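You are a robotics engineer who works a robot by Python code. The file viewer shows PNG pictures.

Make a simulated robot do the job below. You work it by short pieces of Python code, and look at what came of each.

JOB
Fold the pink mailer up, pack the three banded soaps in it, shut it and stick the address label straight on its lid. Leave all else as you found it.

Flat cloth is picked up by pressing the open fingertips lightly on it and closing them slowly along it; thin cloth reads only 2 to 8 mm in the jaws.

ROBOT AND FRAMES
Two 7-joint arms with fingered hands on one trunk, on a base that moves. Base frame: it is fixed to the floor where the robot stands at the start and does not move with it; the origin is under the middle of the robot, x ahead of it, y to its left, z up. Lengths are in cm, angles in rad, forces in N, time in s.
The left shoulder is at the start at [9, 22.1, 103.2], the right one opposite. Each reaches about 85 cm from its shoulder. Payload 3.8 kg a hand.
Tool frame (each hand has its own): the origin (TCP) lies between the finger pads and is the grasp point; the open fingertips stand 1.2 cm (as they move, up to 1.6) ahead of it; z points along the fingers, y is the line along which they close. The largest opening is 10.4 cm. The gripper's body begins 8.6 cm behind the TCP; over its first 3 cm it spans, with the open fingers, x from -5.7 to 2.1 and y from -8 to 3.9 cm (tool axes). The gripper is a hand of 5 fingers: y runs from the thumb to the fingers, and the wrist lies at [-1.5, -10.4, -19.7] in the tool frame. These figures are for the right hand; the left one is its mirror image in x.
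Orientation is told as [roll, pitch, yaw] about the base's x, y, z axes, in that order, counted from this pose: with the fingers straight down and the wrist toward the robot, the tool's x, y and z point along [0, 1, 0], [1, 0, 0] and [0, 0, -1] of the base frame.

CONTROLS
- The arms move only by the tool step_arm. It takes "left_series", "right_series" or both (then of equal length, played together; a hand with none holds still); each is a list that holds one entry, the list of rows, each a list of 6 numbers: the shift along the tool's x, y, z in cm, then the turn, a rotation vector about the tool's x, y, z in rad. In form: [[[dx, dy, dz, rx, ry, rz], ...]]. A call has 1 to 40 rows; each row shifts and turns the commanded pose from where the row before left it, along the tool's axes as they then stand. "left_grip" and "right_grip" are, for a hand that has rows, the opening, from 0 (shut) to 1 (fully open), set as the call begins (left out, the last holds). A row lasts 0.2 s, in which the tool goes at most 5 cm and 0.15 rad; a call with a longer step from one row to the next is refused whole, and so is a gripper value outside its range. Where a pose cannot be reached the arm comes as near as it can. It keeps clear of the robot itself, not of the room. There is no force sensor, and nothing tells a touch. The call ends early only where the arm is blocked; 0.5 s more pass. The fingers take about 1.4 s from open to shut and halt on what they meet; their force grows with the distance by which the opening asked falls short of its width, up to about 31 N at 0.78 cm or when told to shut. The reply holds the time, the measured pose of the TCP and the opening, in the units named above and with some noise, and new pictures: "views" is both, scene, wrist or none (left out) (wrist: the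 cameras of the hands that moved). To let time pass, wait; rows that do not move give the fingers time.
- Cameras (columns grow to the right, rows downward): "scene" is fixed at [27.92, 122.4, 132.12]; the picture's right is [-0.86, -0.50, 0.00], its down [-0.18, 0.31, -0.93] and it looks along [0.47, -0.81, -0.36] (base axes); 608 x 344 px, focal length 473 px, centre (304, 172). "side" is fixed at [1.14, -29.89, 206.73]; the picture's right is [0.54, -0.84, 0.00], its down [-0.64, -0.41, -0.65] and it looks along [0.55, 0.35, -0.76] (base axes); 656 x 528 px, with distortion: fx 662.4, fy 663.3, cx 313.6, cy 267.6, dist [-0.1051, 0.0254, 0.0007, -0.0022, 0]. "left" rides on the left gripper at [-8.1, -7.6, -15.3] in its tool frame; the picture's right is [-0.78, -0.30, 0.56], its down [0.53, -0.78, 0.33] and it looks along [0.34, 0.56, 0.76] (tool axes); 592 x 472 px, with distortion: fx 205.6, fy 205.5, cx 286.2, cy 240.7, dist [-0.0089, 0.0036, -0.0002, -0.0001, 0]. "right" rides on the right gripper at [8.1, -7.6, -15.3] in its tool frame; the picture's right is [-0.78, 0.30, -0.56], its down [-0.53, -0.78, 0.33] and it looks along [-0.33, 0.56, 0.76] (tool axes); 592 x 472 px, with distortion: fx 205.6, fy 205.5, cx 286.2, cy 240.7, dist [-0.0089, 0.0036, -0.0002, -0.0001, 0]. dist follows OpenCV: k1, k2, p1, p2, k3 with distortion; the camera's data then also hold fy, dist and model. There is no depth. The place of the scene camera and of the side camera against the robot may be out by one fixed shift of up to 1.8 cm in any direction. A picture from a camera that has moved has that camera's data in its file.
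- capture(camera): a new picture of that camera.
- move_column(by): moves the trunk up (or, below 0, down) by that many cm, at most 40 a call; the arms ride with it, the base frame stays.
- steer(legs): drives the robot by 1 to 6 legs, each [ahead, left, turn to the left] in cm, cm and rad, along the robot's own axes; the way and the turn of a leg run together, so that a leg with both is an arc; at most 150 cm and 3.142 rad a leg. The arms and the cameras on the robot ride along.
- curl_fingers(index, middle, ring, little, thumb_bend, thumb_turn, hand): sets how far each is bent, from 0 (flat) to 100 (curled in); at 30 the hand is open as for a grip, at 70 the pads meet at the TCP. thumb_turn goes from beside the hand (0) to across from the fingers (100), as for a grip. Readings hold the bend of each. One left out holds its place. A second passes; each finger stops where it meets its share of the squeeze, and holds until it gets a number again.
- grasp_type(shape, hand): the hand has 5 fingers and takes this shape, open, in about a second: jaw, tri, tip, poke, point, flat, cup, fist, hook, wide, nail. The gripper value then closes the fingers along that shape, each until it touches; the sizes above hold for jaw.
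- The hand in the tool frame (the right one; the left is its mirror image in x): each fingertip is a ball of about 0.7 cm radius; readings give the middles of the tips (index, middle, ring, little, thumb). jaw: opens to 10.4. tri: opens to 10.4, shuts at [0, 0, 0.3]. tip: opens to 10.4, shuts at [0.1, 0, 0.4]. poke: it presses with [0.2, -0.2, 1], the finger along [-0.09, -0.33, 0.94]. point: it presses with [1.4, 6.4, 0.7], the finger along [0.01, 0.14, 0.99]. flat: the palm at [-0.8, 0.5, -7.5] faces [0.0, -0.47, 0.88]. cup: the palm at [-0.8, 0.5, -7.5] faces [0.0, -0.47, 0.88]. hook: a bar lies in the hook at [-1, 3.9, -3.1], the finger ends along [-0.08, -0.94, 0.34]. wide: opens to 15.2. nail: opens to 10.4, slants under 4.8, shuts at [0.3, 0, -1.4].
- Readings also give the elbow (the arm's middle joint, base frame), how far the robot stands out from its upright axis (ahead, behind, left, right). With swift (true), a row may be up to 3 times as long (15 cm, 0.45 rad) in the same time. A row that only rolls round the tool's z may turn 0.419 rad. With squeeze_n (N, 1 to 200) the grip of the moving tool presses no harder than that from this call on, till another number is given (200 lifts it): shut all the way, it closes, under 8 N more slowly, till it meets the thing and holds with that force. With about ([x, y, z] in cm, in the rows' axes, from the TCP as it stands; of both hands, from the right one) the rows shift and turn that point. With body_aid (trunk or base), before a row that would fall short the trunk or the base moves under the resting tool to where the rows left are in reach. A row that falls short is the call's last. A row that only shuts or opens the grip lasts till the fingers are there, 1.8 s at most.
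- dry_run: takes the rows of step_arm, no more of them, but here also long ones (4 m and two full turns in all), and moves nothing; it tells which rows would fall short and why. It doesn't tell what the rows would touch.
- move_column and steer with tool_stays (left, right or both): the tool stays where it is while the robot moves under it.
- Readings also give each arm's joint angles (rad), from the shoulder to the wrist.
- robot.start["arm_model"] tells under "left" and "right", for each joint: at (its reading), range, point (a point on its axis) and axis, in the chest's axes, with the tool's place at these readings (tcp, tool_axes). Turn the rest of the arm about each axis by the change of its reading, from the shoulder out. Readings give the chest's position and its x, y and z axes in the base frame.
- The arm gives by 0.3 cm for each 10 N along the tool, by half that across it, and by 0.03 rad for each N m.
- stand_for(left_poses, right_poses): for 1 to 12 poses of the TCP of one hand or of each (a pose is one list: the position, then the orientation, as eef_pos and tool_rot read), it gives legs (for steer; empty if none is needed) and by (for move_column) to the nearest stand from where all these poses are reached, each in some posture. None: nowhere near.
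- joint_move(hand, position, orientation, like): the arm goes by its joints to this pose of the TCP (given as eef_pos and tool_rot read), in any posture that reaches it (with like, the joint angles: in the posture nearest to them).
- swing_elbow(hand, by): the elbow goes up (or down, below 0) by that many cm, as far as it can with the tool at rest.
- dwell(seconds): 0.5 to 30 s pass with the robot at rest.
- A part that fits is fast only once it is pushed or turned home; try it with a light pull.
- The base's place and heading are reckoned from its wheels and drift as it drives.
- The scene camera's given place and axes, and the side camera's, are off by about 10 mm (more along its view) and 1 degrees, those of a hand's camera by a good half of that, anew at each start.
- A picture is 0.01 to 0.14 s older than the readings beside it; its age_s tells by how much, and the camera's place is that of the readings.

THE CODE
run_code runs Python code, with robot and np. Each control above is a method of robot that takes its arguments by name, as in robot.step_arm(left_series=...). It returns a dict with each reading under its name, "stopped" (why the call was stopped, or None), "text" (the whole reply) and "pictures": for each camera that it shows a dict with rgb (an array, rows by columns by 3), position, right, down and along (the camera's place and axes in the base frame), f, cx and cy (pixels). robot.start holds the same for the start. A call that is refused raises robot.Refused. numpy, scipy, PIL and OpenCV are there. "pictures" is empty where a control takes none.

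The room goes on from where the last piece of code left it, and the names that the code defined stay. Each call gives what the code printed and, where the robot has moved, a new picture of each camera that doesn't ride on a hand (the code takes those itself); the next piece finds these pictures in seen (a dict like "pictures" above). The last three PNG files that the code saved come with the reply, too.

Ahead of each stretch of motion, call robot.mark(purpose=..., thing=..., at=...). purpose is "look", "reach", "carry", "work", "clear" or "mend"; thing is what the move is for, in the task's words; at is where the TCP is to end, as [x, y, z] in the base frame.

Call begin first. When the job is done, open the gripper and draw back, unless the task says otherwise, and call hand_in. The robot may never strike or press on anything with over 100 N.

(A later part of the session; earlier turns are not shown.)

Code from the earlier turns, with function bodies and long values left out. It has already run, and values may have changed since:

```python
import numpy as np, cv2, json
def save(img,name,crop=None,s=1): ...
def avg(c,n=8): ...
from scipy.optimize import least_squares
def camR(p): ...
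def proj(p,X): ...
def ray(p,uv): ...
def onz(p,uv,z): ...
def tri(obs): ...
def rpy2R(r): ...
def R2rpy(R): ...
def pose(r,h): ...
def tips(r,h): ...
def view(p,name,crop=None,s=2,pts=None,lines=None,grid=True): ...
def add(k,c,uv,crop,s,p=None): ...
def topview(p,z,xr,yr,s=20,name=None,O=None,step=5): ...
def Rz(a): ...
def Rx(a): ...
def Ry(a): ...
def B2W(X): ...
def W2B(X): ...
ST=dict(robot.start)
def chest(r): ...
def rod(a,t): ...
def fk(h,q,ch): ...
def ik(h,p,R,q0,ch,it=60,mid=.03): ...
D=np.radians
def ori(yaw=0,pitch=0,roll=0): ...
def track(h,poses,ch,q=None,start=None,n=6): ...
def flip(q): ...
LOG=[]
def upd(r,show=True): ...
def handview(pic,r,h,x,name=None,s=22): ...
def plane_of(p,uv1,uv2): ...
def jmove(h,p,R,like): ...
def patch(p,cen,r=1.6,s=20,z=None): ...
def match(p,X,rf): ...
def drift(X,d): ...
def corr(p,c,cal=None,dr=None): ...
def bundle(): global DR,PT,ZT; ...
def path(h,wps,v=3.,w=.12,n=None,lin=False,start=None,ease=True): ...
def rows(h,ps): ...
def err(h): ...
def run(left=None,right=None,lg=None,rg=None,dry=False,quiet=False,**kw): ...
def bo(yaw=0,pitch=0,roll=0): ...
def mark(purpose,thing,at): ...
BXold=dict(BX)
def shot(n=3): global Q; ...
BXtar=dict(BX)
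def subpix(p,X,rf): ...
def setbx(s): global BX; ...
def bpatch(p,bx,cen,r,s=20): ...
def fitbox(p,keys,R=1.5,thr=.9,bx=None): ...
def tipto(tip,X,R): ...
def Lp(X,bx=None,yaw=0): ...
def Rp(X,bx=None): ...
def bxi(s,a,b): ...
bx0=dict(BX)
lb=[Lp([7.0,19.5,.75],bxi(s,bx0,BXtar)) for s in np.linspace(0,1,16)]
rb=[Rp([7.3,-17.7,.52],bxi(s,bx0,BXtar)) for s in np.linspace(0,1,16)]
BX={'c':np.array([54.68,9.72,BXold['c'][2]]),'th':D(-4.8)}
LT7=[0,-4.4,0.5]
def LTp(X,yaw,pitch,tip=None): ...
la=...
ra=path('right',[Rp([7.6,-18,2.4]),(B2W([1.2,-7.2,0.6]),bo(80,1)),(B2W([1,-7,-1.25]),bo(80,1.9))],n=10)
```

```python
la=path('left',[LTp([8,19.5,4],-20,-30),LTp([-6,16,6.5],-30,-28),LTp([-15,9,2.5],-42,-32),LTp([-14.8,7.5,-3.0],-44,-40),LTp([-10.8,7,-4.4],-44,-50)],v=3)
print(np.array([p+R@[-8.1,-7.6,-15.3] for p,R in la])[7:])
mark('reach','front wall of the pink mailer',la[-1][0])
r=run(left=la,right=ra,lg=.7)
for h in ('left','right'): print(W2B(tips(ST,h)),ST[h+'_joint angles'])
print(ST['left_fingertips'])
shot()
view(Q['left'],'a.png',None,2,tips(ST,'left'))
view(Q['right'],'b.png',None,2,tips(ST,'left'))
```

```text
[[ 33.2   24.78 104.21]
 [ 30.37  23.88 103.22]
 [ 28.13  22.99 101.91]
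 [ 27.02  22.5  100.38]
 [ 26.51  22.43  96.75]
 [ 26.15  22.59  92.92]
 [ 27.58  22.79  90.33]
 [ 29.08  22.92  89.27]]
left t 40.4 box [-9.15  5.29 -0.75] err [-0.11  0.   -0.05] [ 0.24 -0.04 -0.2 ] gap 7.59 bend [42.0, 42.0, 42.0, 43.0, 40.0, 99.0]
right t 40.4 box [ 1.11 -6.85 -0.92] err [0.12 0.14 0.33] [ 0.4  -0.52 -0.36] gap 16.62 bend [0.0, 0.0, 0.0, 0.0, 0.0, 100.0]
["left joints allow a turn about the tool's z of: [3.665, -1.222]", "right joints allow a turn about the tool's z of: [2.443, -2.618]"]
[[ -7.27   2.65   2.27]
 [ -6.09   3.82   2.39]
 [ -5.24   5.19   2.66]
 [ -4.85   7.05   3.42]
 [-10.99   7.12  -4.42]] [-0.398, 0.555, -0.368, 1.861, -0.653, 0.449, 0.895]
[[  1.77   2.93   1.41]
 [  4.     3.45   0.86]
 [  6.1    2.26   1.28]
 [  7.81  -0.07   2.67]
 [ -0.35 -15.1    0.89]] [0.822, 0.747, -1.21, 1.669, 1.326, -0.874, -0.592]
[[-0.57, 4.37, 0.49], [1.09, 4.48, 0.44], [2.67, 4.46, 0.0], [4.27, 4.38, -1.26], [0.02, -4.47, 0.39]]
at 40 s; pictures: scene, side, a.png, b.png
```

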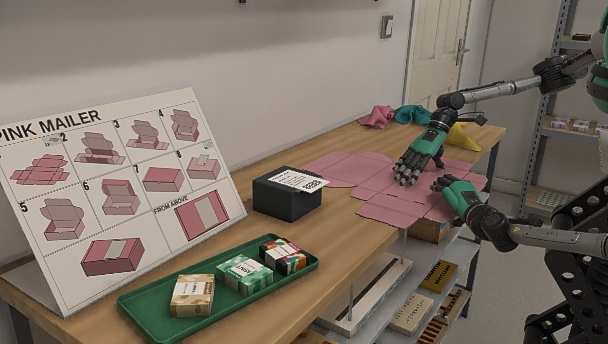

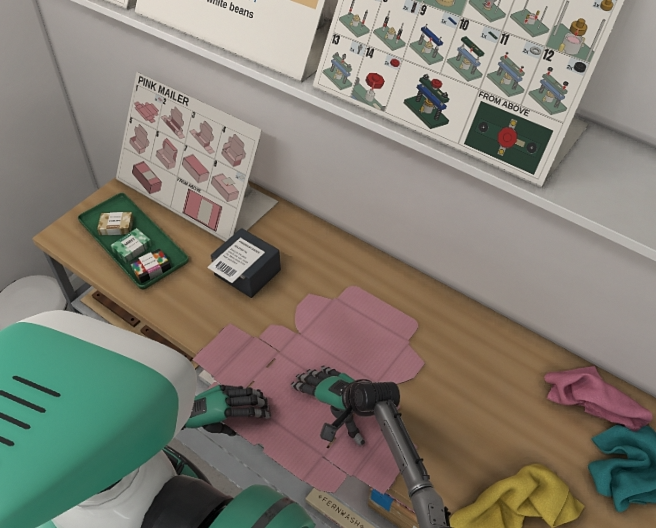

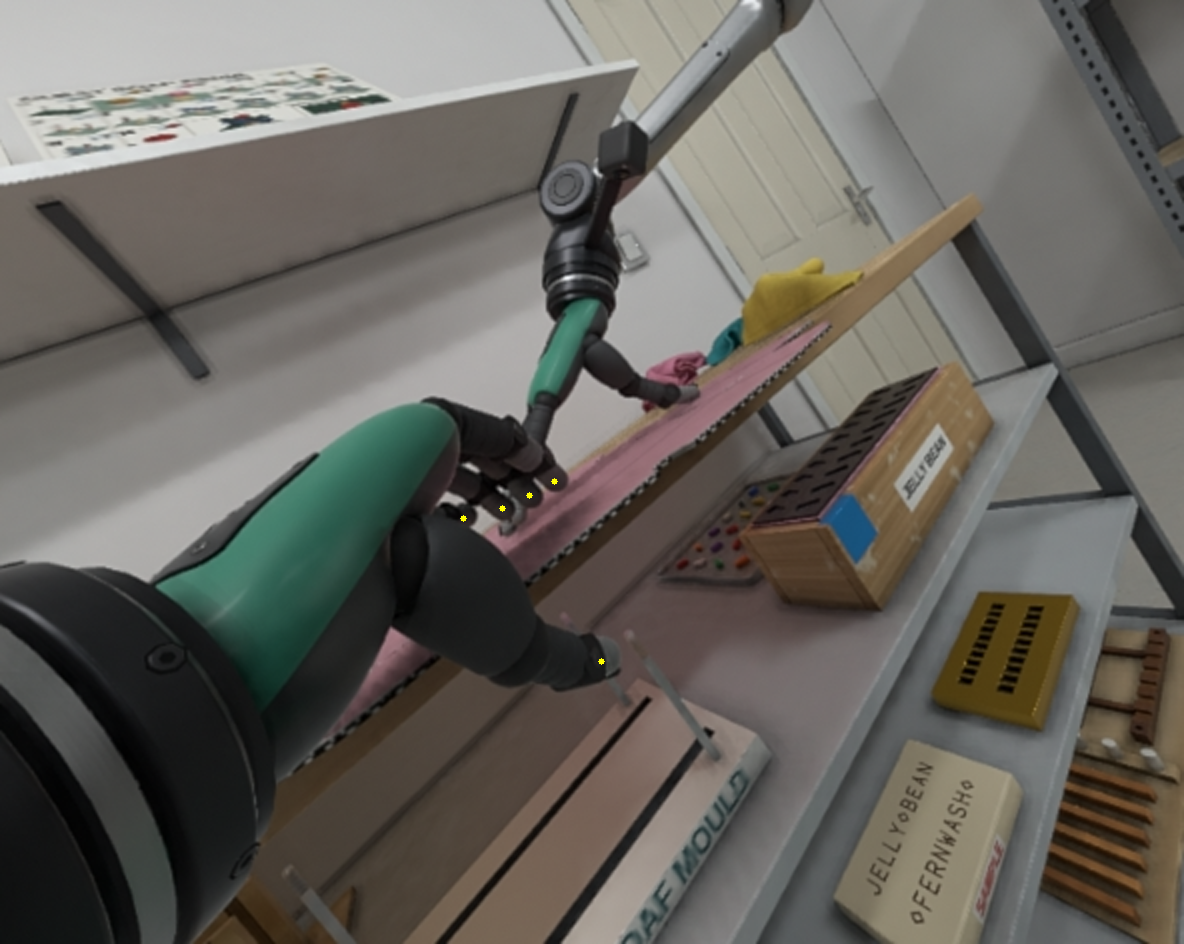

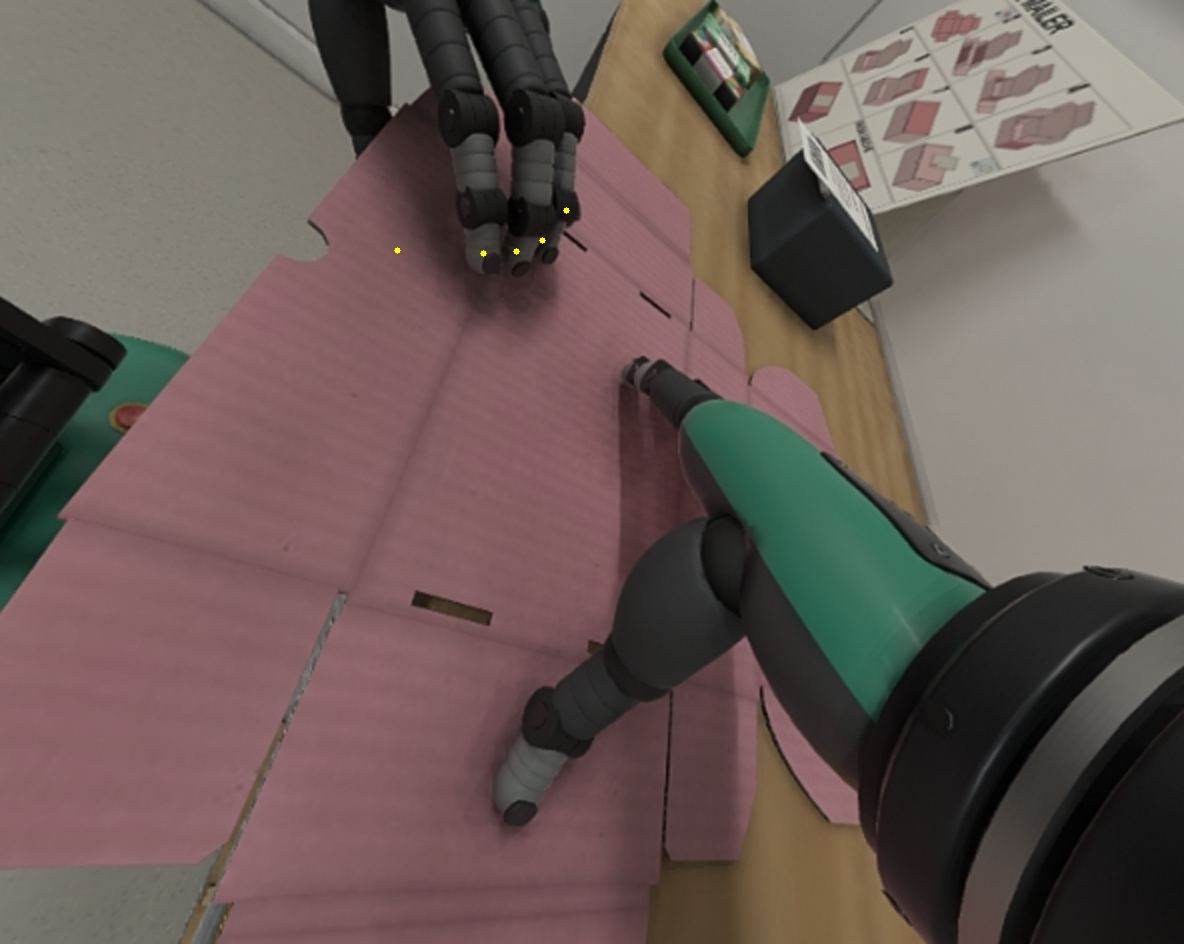

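```python
def hinge(pt,ax,a):
    T=np.eye(4); R=rod(np.array(ax,float),D(a)); T[:3,:3]=R; T[:3,3]=np.array(pt)-R@np.array(pt,float); return T
ZM=.15
def panels(A):
    g=lambda k:A.get(k,0); out={}; I=np.eye(4)
    def put(k,T,poly): q=np.array([[u,v,ZM,1] for u,v in poly+poly[:1]]); out[k]=(q@T.T)[:,:3]
    put('floor',I,[(-6.6,-11.2),(-6.6,11.2),(6.6,11.2),(6.6,-11.2)])
    Tf=hinge([-6.6,0,ZM],[0,1,0],g('f')); put('f',Tf,[(-6.6,-11),(-13.1,-11),(-13.1,-1.1),(-12.05,0),(-13.1,1.1),(-13.1,11),(-6.6,11)])
    Tb=hinge([6.6,0,ZM],[0,-1,0],g('b')); put('b',Tb,[(6.6,-11),(13.1,-11),(13.1,11),(6.6,11)])
    Tl=Tb@hinge([13.1,0,ZM],[0,-1,0],g('lid')); put('lid',Tl,[(13.1,-10.3),(25.95,-10.3),(25.95,10.3),(13.1,10.3)])
    Tt=Tl@hinge([25.95,0,ZM],[0,-1,0],g('tuck')); put('tuck',Tt,[(25.95,-9.7),(30,-9.7),(31.4,-9.1),(31.95,-7.8),(31.95,7.8),(31.4,9.1),(30,9.7),(25.95,9.7)])
    for n,s in (('L',1),('R',-1)):
        m=lambda poly:[(u,v*s) for u,v in poly]
        put('ef'+n,Tf@hinge([0,11*s,ZM],[s,0,0],g('ef'+n)),m([(-6.95,11),(-6.95,17.2),(-11.37,17.2),(-12.75,14.7),(-12.9,11)]))
        put('eb'+n,Tb@hinge([0,11*s,ZM],[s,0,0],g('eb'+n)),m([(6.95,11),(6.95,17.2),(11.37,17.2),(12.75,14.7),(12.9,11)]))
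        put('d'+n,Tl@hinge([0,10.3*s,ZM],[s,0,0],g('d'+n)),m([(13.3,10.3),(13.9,11.9),(15.5,13.7),(18.85,15.8),(23.4,15.8),(25.2,10.3)]))
        To=hinge([0,11.2*s,ZM],[s,0,0],g('o'+n)); put('o'+n,To,m([(-6.75,11.2),(-6.75,17.85),(6.75,17.85),(6.75,11.2)]))
        Ts=To@hinge([0,17.85*s,ZM],[s,0,0],g('i'+n)/2); Ti=Ts@hinge([0,18.45*s,ZM],[s,0,0],g('i'+n)/2)
        put('i'+n,Ti,m([(-6.4,18.45),(-6.05,24.75),(6.05,24.75),(6.4,18.45)]))
    return out
ANG={}
def ov(c,name=None,A=None,crop=None,s=2,pts=None,keys=None):
    pl=panels(ANG if A is None else A)
    if crop is None: crop={'side':(170,250,450,510),'scene':(290,50,520,240)}.get(c); s={'side':4,'scene':5}.get(c,s)
    return view(Q[c],name,crop,s,pts,[B2W(v) for k,v in pl.items() if keys is None or k in keys])
LT7=[0.02,-4.47,0.39]
def farc(phi,r=4.2,v=7,off=.9): a=D(phi); return [-6.6-r*np.cos(a)-off*np.sin(a),v,ZM+r*np.sin(a)-off*np.cos(a)]
la=path('left',[LTp(farc(0),-44,-50),LTp(farc(20),-41,-47),LTp(farc(40),-38,-42),LTp(farc(60),-34,-36)],v=1.3)
mark('work','front wall of the pink mailer',LTp(farc(112),-15,-15)[0])
r=run(left=la); print(W2B(tips(ST,'left'))[4],ST['left_fingertips'][4],err('right'))
shot(); ANG['f']=60
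ov('right','a.png'); ov('left','b.png'); ov('scene','c.png')
```

```text
left t 42.4 box [-6.83  5.32  5.99] err [-0.13  0.24 -0.29] [-0.1  -0.05  0.15] gap 7.39 bend [42.0, 42.0, 42.0, 43.0, 42.0, 99.0]
["left joints allow a turn about the tool's z of: [5.061, -1.396]"]
[-9.7   7.27  3.13] [0.02, -4.49, 0.26] (array([0.23, 0.07, 0.47]), array([-0.  , -0.01, -0.  ]))
at 42 s; pictures: scene, side, a.png, b.png, c.png
```

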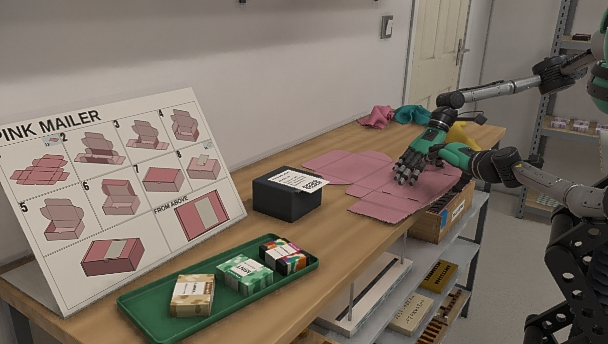

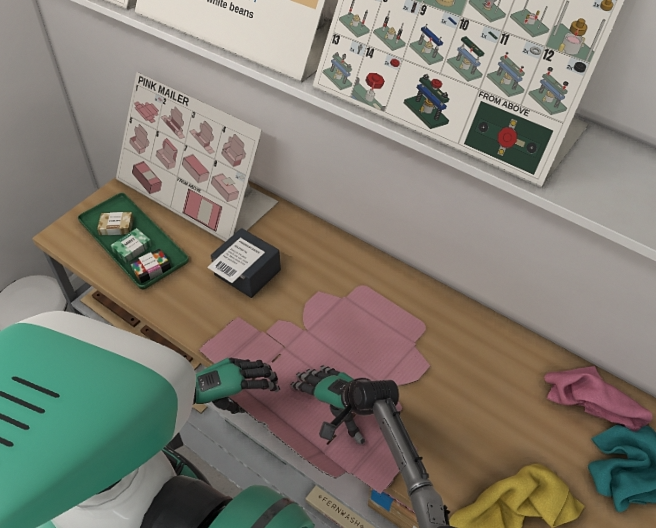

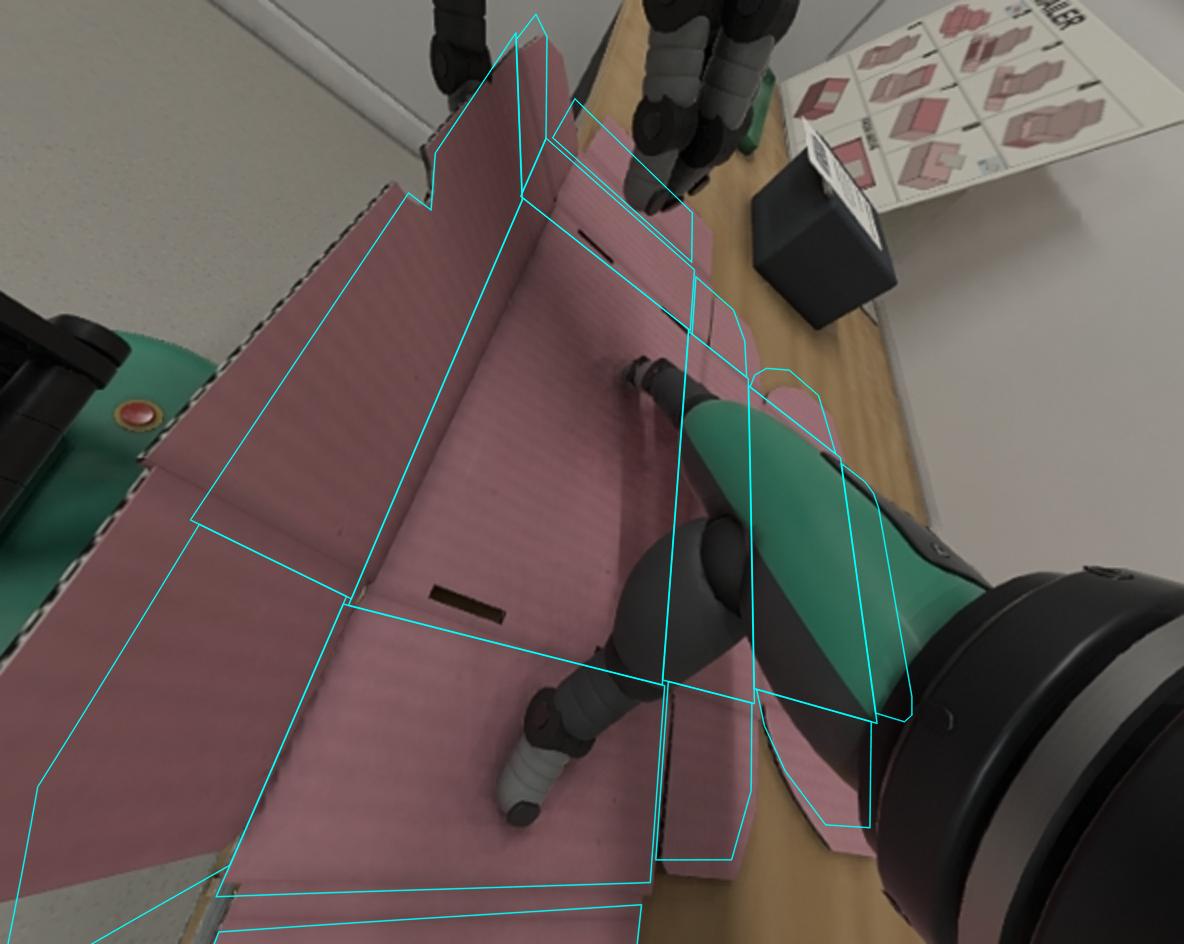

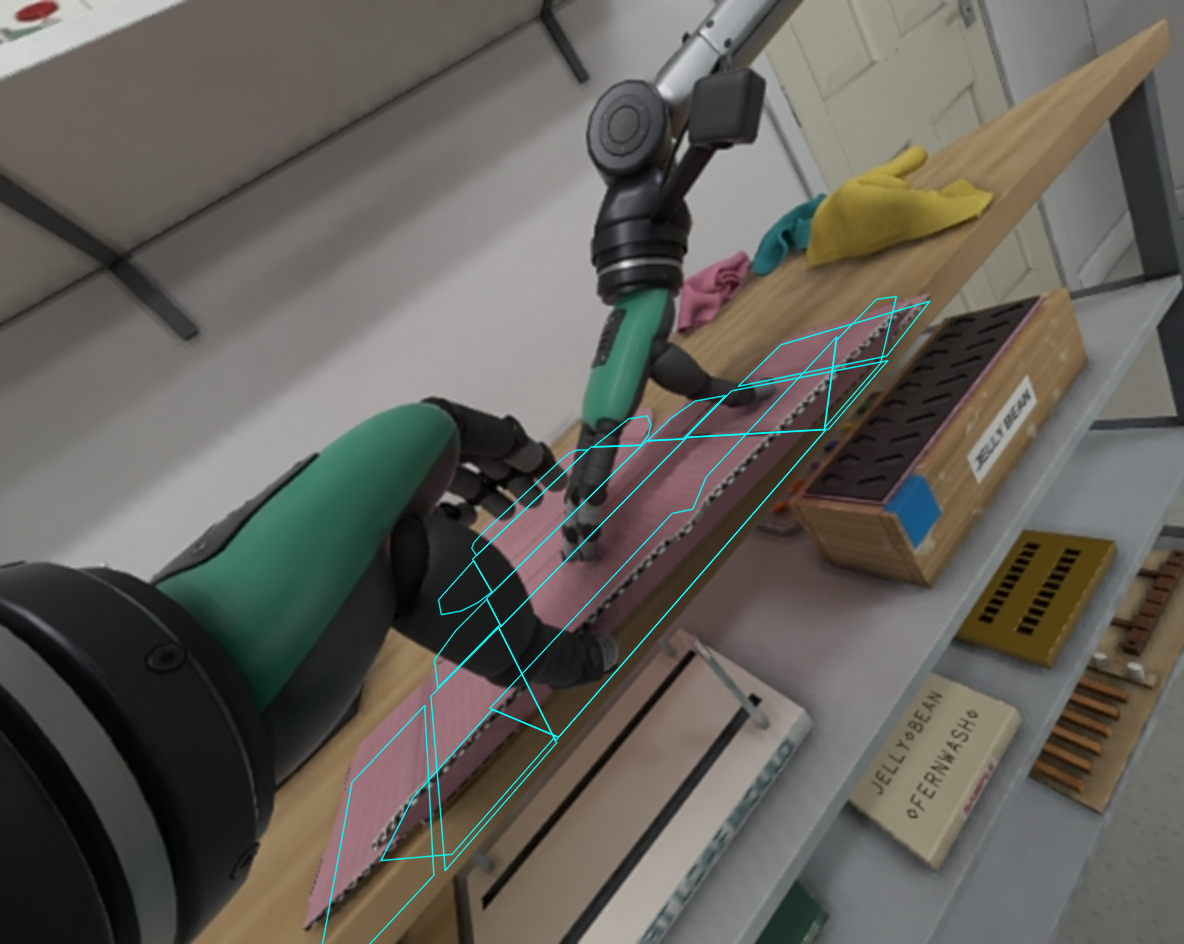

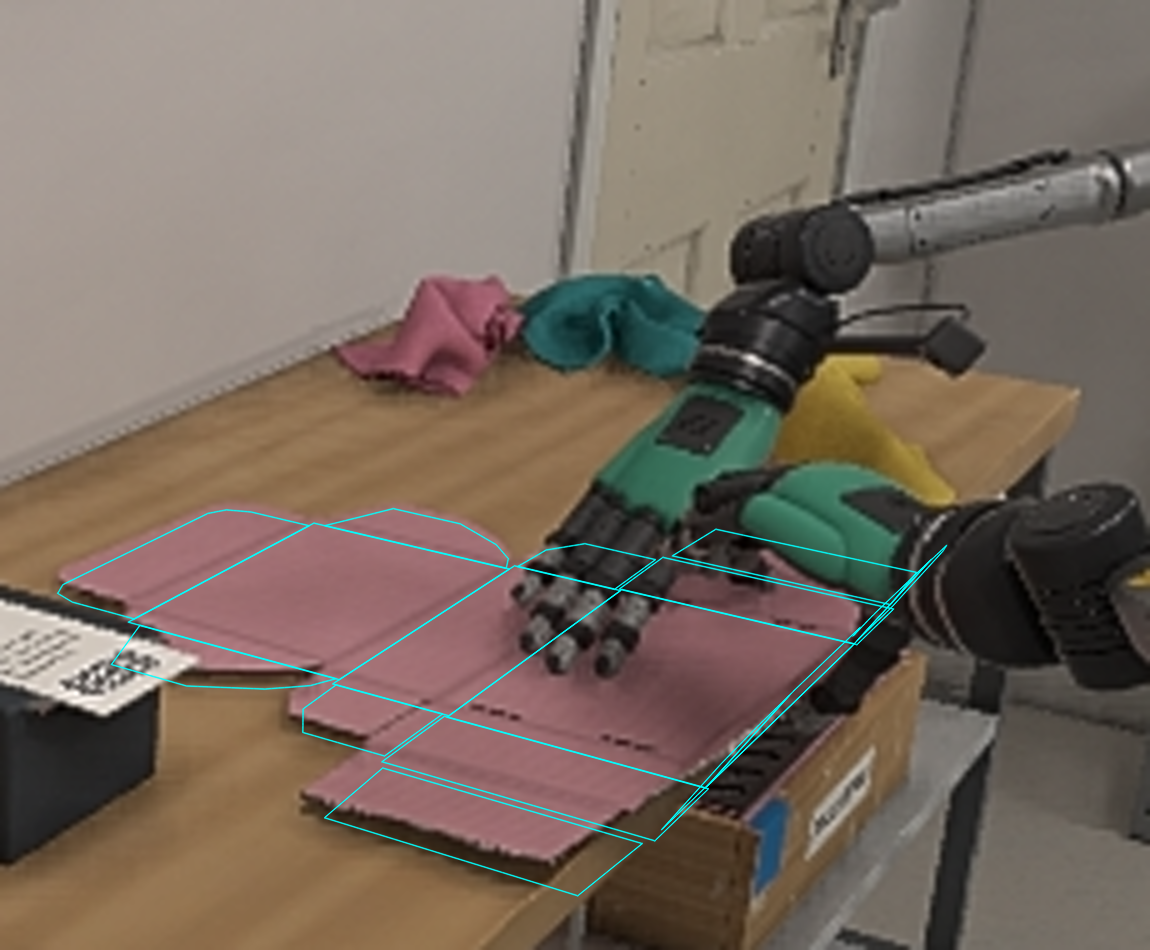

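```python
def ptw(panel,uv,A,bx,zoff=0):
    g=lambda k:A.get(k,0); n=panel[-1]; s=1 if n=='L' else -1; T=np.eye(4)
    Tf=hinge([-6.6,0,ZM],[0,1,0],g('f')); Tb=hinge([6.6,0,ZM],[0,-1,0],g('b')); Tl=Tb@hinge([13.1,0,ZM],[0,-1,0],g('lid'))
    if panel=='f':T=Tf
    elif panel=='b':T=Tb
    elif panel=='lid':T=Tl
    elif panel=='tuck':T=Tl@hinge([25.95,0,ZM],[0,-1,0],g('tuck'))
    elif panel[:2]=='ef':T=Tf@hinge([0,11*s,ZM],[s,0,0],g(panel))
    elif panel[:2]=='eb':T=Tb@hinge([0,11*s,ZM],[s,0,0],g(panel))
    elif panel[0]=='d':T=Tl@hinge([0,10.3*s,ZM],[s,0,0],g(panel))
    elif panel[0] in 'oi':
        T=hinge([0,11.2*s,ZM],[s,0,0],g('o'+n))
        if panel[0]=='i': T=T@hinge([0,17.85*s,ZM],[s,0,0],g(panel)/2)@hinge([0,18.45*s,ZM],[s,0,0],g(panel)/2)
    X=(T@[uv[0],uv[1],ZM+zoff,1])[:3]
    return Rz(bx['th'])@Ry(D(A.get('pitch',0)))@Rx(D(A.get('roll',0)))@X+bx['c']+[0,0,A.get('dz',0)]
CROP={'side':((170,250),4),'scene':((290,50),5),'left':((0,0),2),'right':((0,0),2)}
def fit(pts,free,pose_free=True,commit=False):
    global BX
    def un(x):
        A=dict(ANG); A.update(dict(zip(free,x[3:]))); return A,{'c':BX['c']+[x[0],x[1],0],'th':BX['th']+D(x[2])}
    def res(x):
        A,bx=un(x); r=list(x[:3]/([5,5,20] if pose_free else [.01,.01,.02]))
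        for c,pn,uv,px in pts:
            X=ptw(pn,uv,A,bx); d=np.linalg.norm(X-Q[c]['position'])/Q[c]['f']
            r+=list((proj(Q[c],X)[0]-(np.array(px)/CROP[c][1]+CROP[c][0]))*d/.1)
        return np.array(r)
    s=least_squares(res,[0,0,0]+[ANG.get(k,0) for k in free],loss='soft_l1',f_scale=2); A,bx=un(s.x)
    print(bx['c'],round(np.degrees(bx['th']),2),{k:round(A[k],1) for k in free},'res mm',np.abs(s.fun[3:]).reshape(-1,2).max(1).round(1))
    if commit: BX=bx; ANG.update(A)
fit([('right','floor',(-3.5,-10.67),(467,605)),('right','floor',(-3.5,10.67),(596,247)),('right','f',(-13.1,-11),(143,460)),('right','f',(-13.1,-1.1),(392,184)),('right','efL',(-11.37,17.2),(543,35)),('scene','floor',(-3.5,10.67),(627,744)),('scene','floor',(3.5,10.67),(496,712)),('scene','floor',(-3.5,-10.67),(797,625))],['f','pitch','roll','dz'])
print(ST['right_fingertips'])
mark('mend','front wall of the pink mailer',LTp(farc(5,4.6,9.5),-35,-40)[0])
r=run(left=path('left',[LTp(farc(35,4.6,7.5),-36,-38),LTp(farc(5,4.6,9.3),-35,-40)],v=1.5))
print(ST['right_fingertips'],err('right'))
shot(); ANG['f']=25
ov('right','a.png'); ov('left','b.png'); ov('side','c.png')
for c in ('side',): o=fitbox(Q[c],'ABDFIJK',2.5,.93)
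```

```text
[55.3   9.87 85.96] -6.47 {'f': np.float64(46.2), 'pitch': np.float64(-0.5), 'roll': np.float64(0.3), 'dz': np.float64(0.7)} res mm [0.4 6.4 4.1 2.7 5.8 3.1 1.7 5.1]
[[1.02, 9.55, -2.56], [-0.99, 10.86, -2.31], [-3.29, 9.81, -2.42], [-5.4, 7.79, -3.74], [-0.19, -8.36, -1.63]]
left t 44.0 box [-8.67  7.63  2.63] err [ 0.02  0.17 -0.2 ] [0.01 0.22 0.04] gap 7.52 bend [42.0, 42.0, 42.0, 43.0, 41.0, 99.0]
["left joints allow a turn about the tool's z of: [4.712, -1.222]"]
[[1.25, 9.93, -2.7], [-0.67, 10.9, -2.31], [-3.29, 9.81, -2.42], [-5.4, 7.79, -3.74], [-0.19, -8.36, -1.63]] (array([0.05, 0.13, 0.29]), array([-0.01, -0.01,  0.  ]))
BFIJK [55.78  9.66 85.96] -8.2 maxerr 0.14
at 44 s; pictures: scene, side, a.png, b.png, c.png
```

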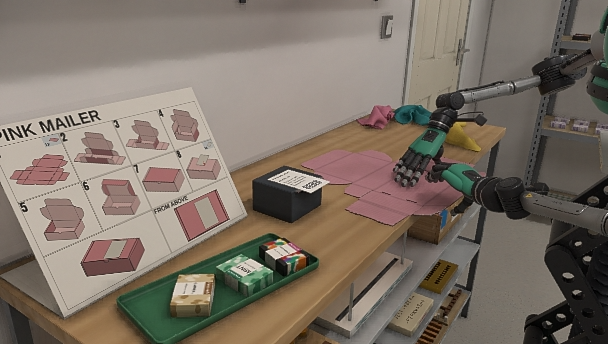

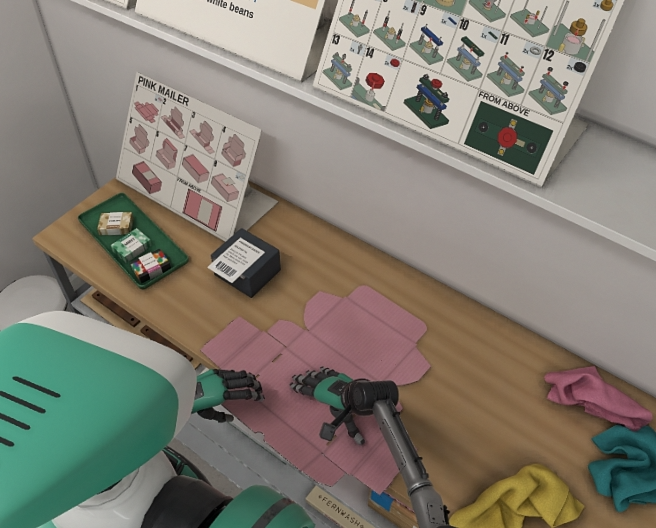

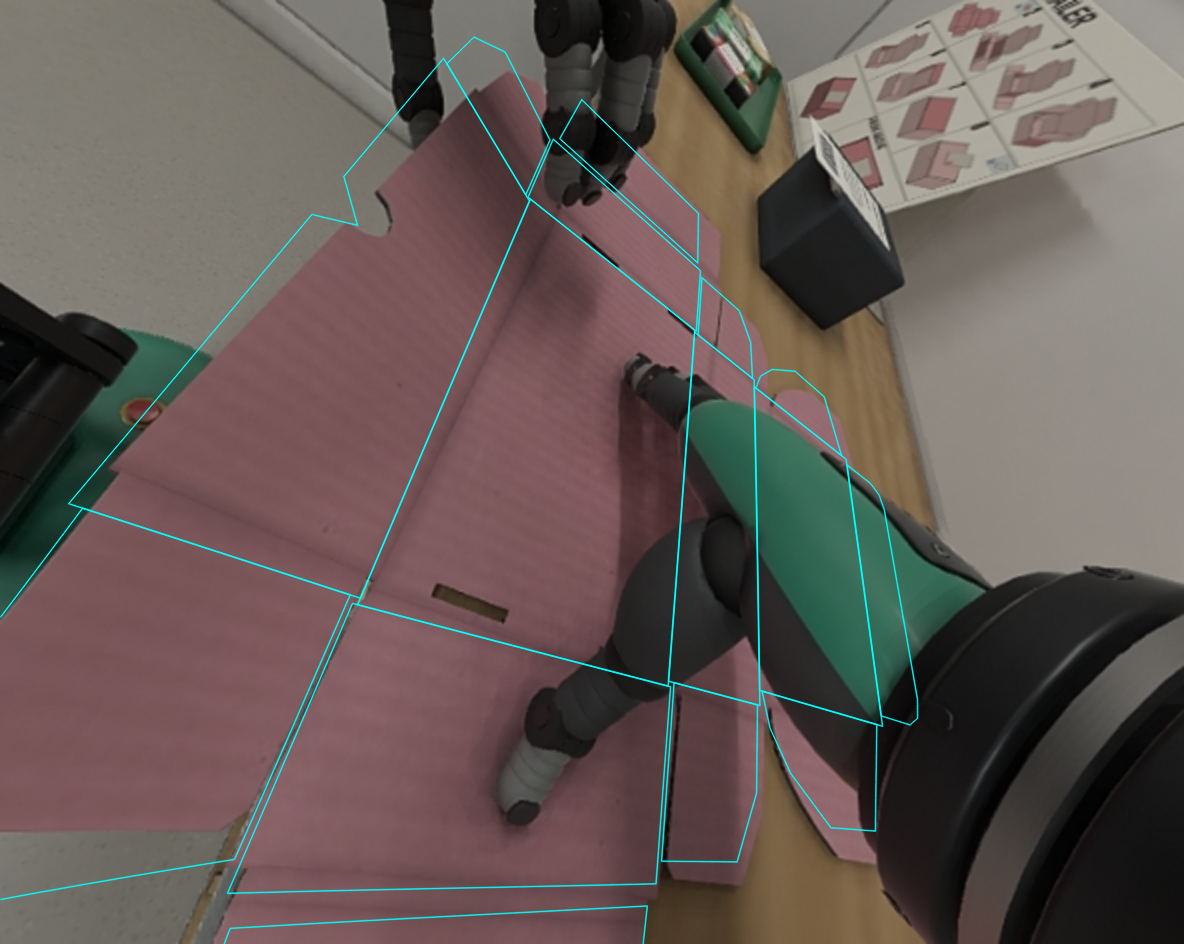

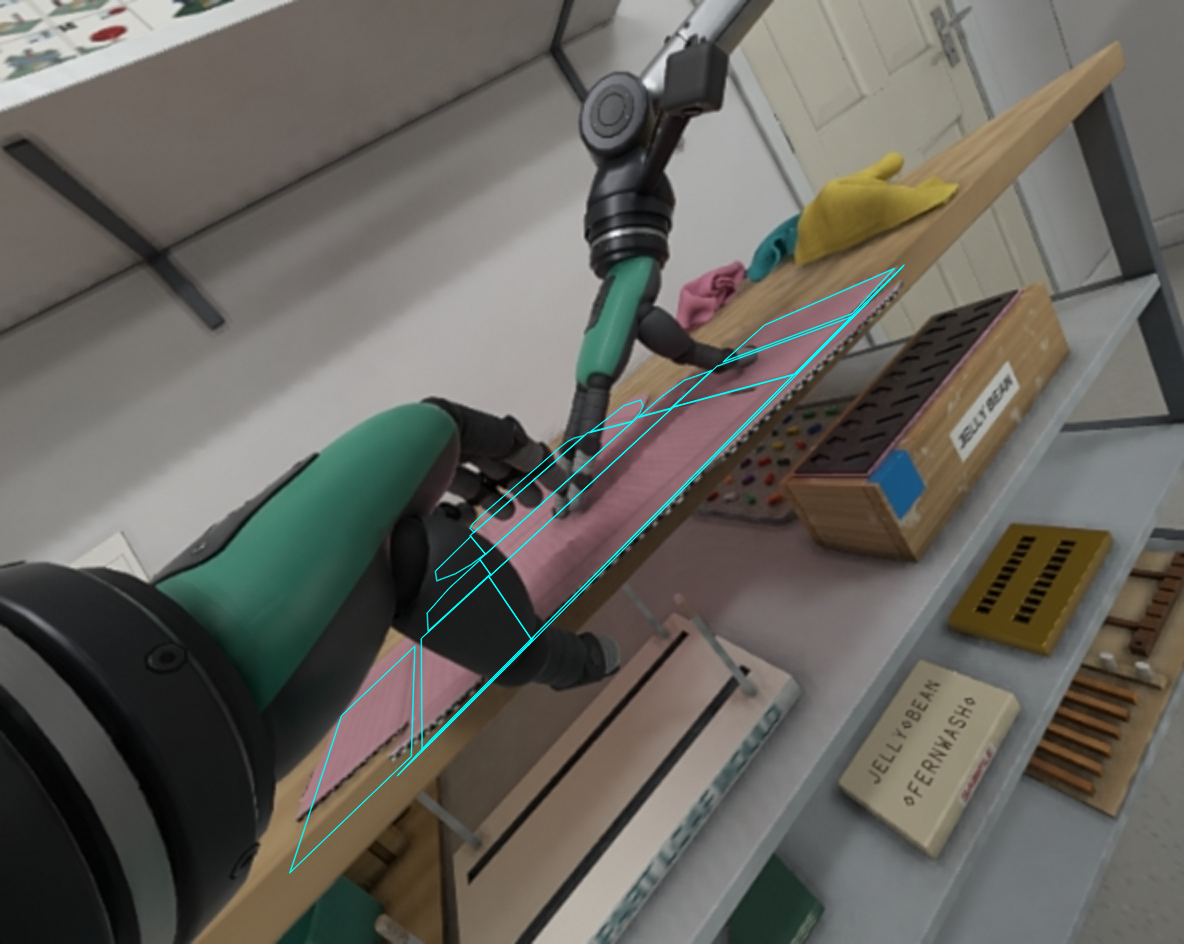

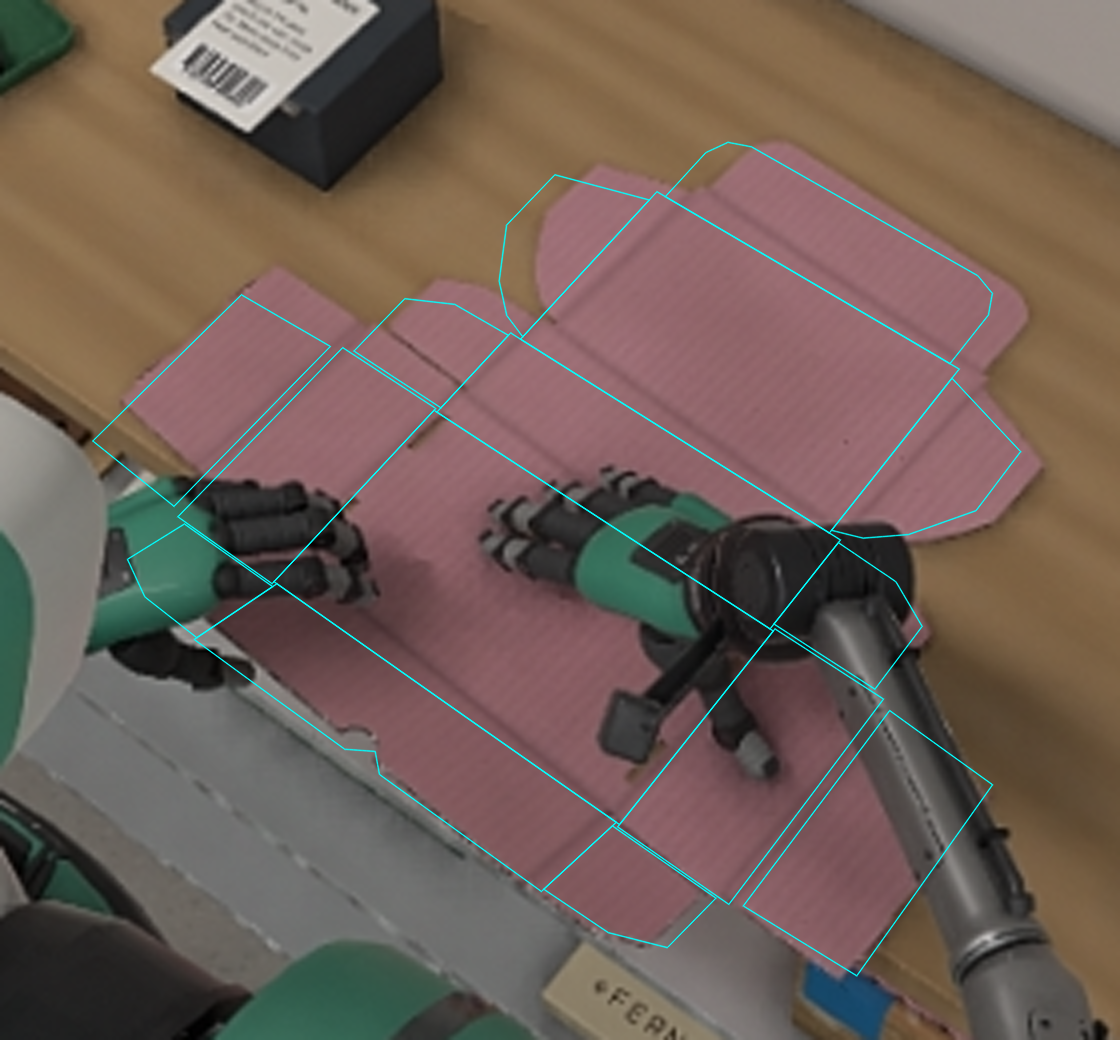

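```python
BX={'c':np.array([55.78,9.66,BXold['c'][2]]),'th':D(-8.2)}
fit([('right','floor',(-3.5,-10.67),(470,603)),('right','floor',(-3.5,10.67),(600,252)),('right','f',(-13.1,-11),(110,468)),('right','f',(-13.1,-1.1),(348,227)),('right','f',(-13.1,1.1),(377,192)),('right','efL',(-11.37,17.2),(510,70)),('right','ebR',(11.37,-17.2),(741,885)),('side','iL',(6.05,24.75),(277,266)),('side','dR',(23.4,-15.8),(1043,465)),('side','dL',(23.4,15.8),(601,164))],['f'],commit=True)
for e in LOG[-8:]: print(e['time'],e['right_fingertips'][1],e['right_fingertips'][4],e['right_eef_pos'],e['left_fingertips'][4])
```

```text
[55.64  9.7  85.96] -8.6 {'f': np.float64(20.0)} res mm [ 1.2  2.3  1.3  0.8  0.2 20.4  4.6  1.1  0.9  3.2]
23.0 [-1.02, 10.95, -2.38] [-0.21, -8.37, -1.59] [61.06, -4.61, 84.98] [0.05, -5.97, 0.21]
27.0 [-1.06, 10.58, -2.02] [0.08, -8.43, -1.51] [69.61, -13.6, 86.93] [0.05, -5.97, 0.21]
28.1 [-1.06, 10.58, -2.02] [0.08, -8.43, -1.51] [69.52, -13.29, 86.05] [-0.03, -5.73, 0.25]
30.2 [-1.06, 10.58, -2.02] [-0.07, -8.43, -1.59] [66.2, -7.01, 85.92] [-0.03, -5.9, 0.14]
34.6 [-1.06, 10.58, -2.02] [-0.07, -8.43, -1.59] [62.47, -0.48, 86.06] [-0.1, -5.44, 0.2]
40.4 [-1.0, 10.61, -2.03] [-0.06, -8.42, -1.61] [55.21, 2.8, 85.04] [0.02, -4.47, 0.39]
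42.4 [-0.99, 10.86, -2.31] [-0.19, -8.36, -1.63] [55.32, 2.73, 85.18] [0.02, -4.49, 0.26]
44.0 [-0.67, 10.9, -2.31] [-0.19, -8.36, -1.63] [55.14, 2.79, 85.0] [-0.04, -4.39, 0.26]
at 44 s; pictures: none, as the robot has not moved
```

```python
BX={'c':np.array([55.65,9.7,BXold['c'][2]]),'th':D(-8.5)}; ANG['f']=20
mark('mend','pink mailer',B2W([0.5,-6,.8]))
ra=path('right',[(B2W([0.3,-6.5,1.5]),bo(84,1.5)),(B2W([0.5,-6,2.4]),bo(88,1.3))],n=6)
la=path('left',[LTp(farc(2,4.5,6.5),-28,-36,)],n=6)
r=run(right=ra,left=la,rg=.68); print(r['right_fingertips'],r['right_shape'],r['left_joint angles'])
```

```text
left t 45.8 box [-8.2   4.96  2.28] err [-0.05  0.08 -0.07] [ 0.06 -0.31 -0.12] gap 7.53 bend [42.0, 42.0, 42.0, 43.0, 41.0, 99.0]
right t 45.8 box [ 0.59 -5.94  2.4 ] err [ 0.1   0.05 -0.  ] [ 0.08 -0.07  0.09] gap 10.26 bend [31.0, 30.0, 31.0, 30.0, 31.0, 97.0]
["left joints allow a turn about the tool's z of: [4.887, -1.222]", "right joints allow a turn about the tool's z of: [2.269, -2.618]"]
[[0.52, 5.77, 0.35], [-1.03, 5.89, 0.44], [-2.74, 5.87, -0.07], [-4.36, 5.68, -1.89], [0.05, -5.83, 0.31]] wide [-0.171, 0.846, -0.693, 2.138, -0.63, -0.264, 1.14]
at 46 s; pictures: scene, side
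```

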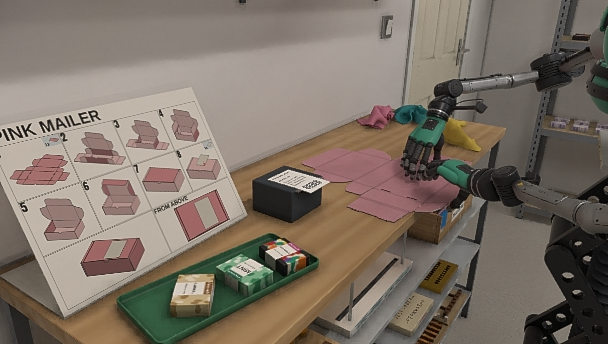

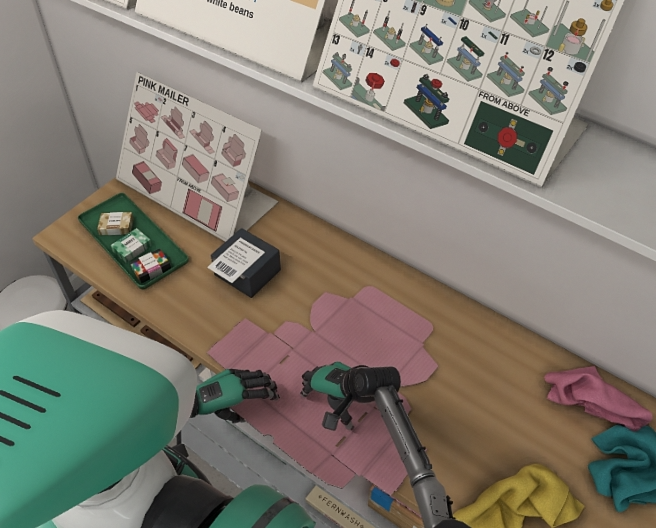

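```python
shot(2); o=fitbox(Q['side'],'ABDFIJK',2.5,.93); BX=o
r=run(right=path('right',[(B2W([0.5,-6,1.5]),bo(88,1.3)),(B2W([0.5,-6,0.8]),bo(88,1.3))],n=3)); print(r['right_fingertips'])
shot(); o=fitbox(Q['side'],'ABDFIJK',1,.93)
print(W2B(tips(ST,'left')))
ov('right','a.png'); ov('left','b.png'); ov('side','c.png')
```

```text
BFIJK [56.35  8.09 85.96] -7.85 maxerr 0.11
right t 46.9 box [ 0.74 -5.94  1.31] err [0.24 0.02 0.51] [ 1.16 -0.61 -0.1 ] gap 10.2 bend [31.0, 31.0, 31.0, 30.0, 31.0, 97.0]
["right joints allow a turn about the tool's z of: [2.443, -2.443]"]
[[0.52, 5.77, 0.35], [-0.97, 5.87, 0.34], [-2.74, 5.87, -0.07], [-4.36, 5.68, -1.89], [-0.05, -5.95, 0.22]]
BFIJK [56.35  8.09 85.96] -7.85 maxerr 0.1
[[ -6.05   4.11   4.42]
 [ -5.19   5.54   4.53]
 [ -4.68   7.06   4.88]
 [ -4.62   8.85   5.86]
 [-12.1    8.06  -0.57]]
at 47 s; pictures: scene, side, a.png, b.png, c.png
```

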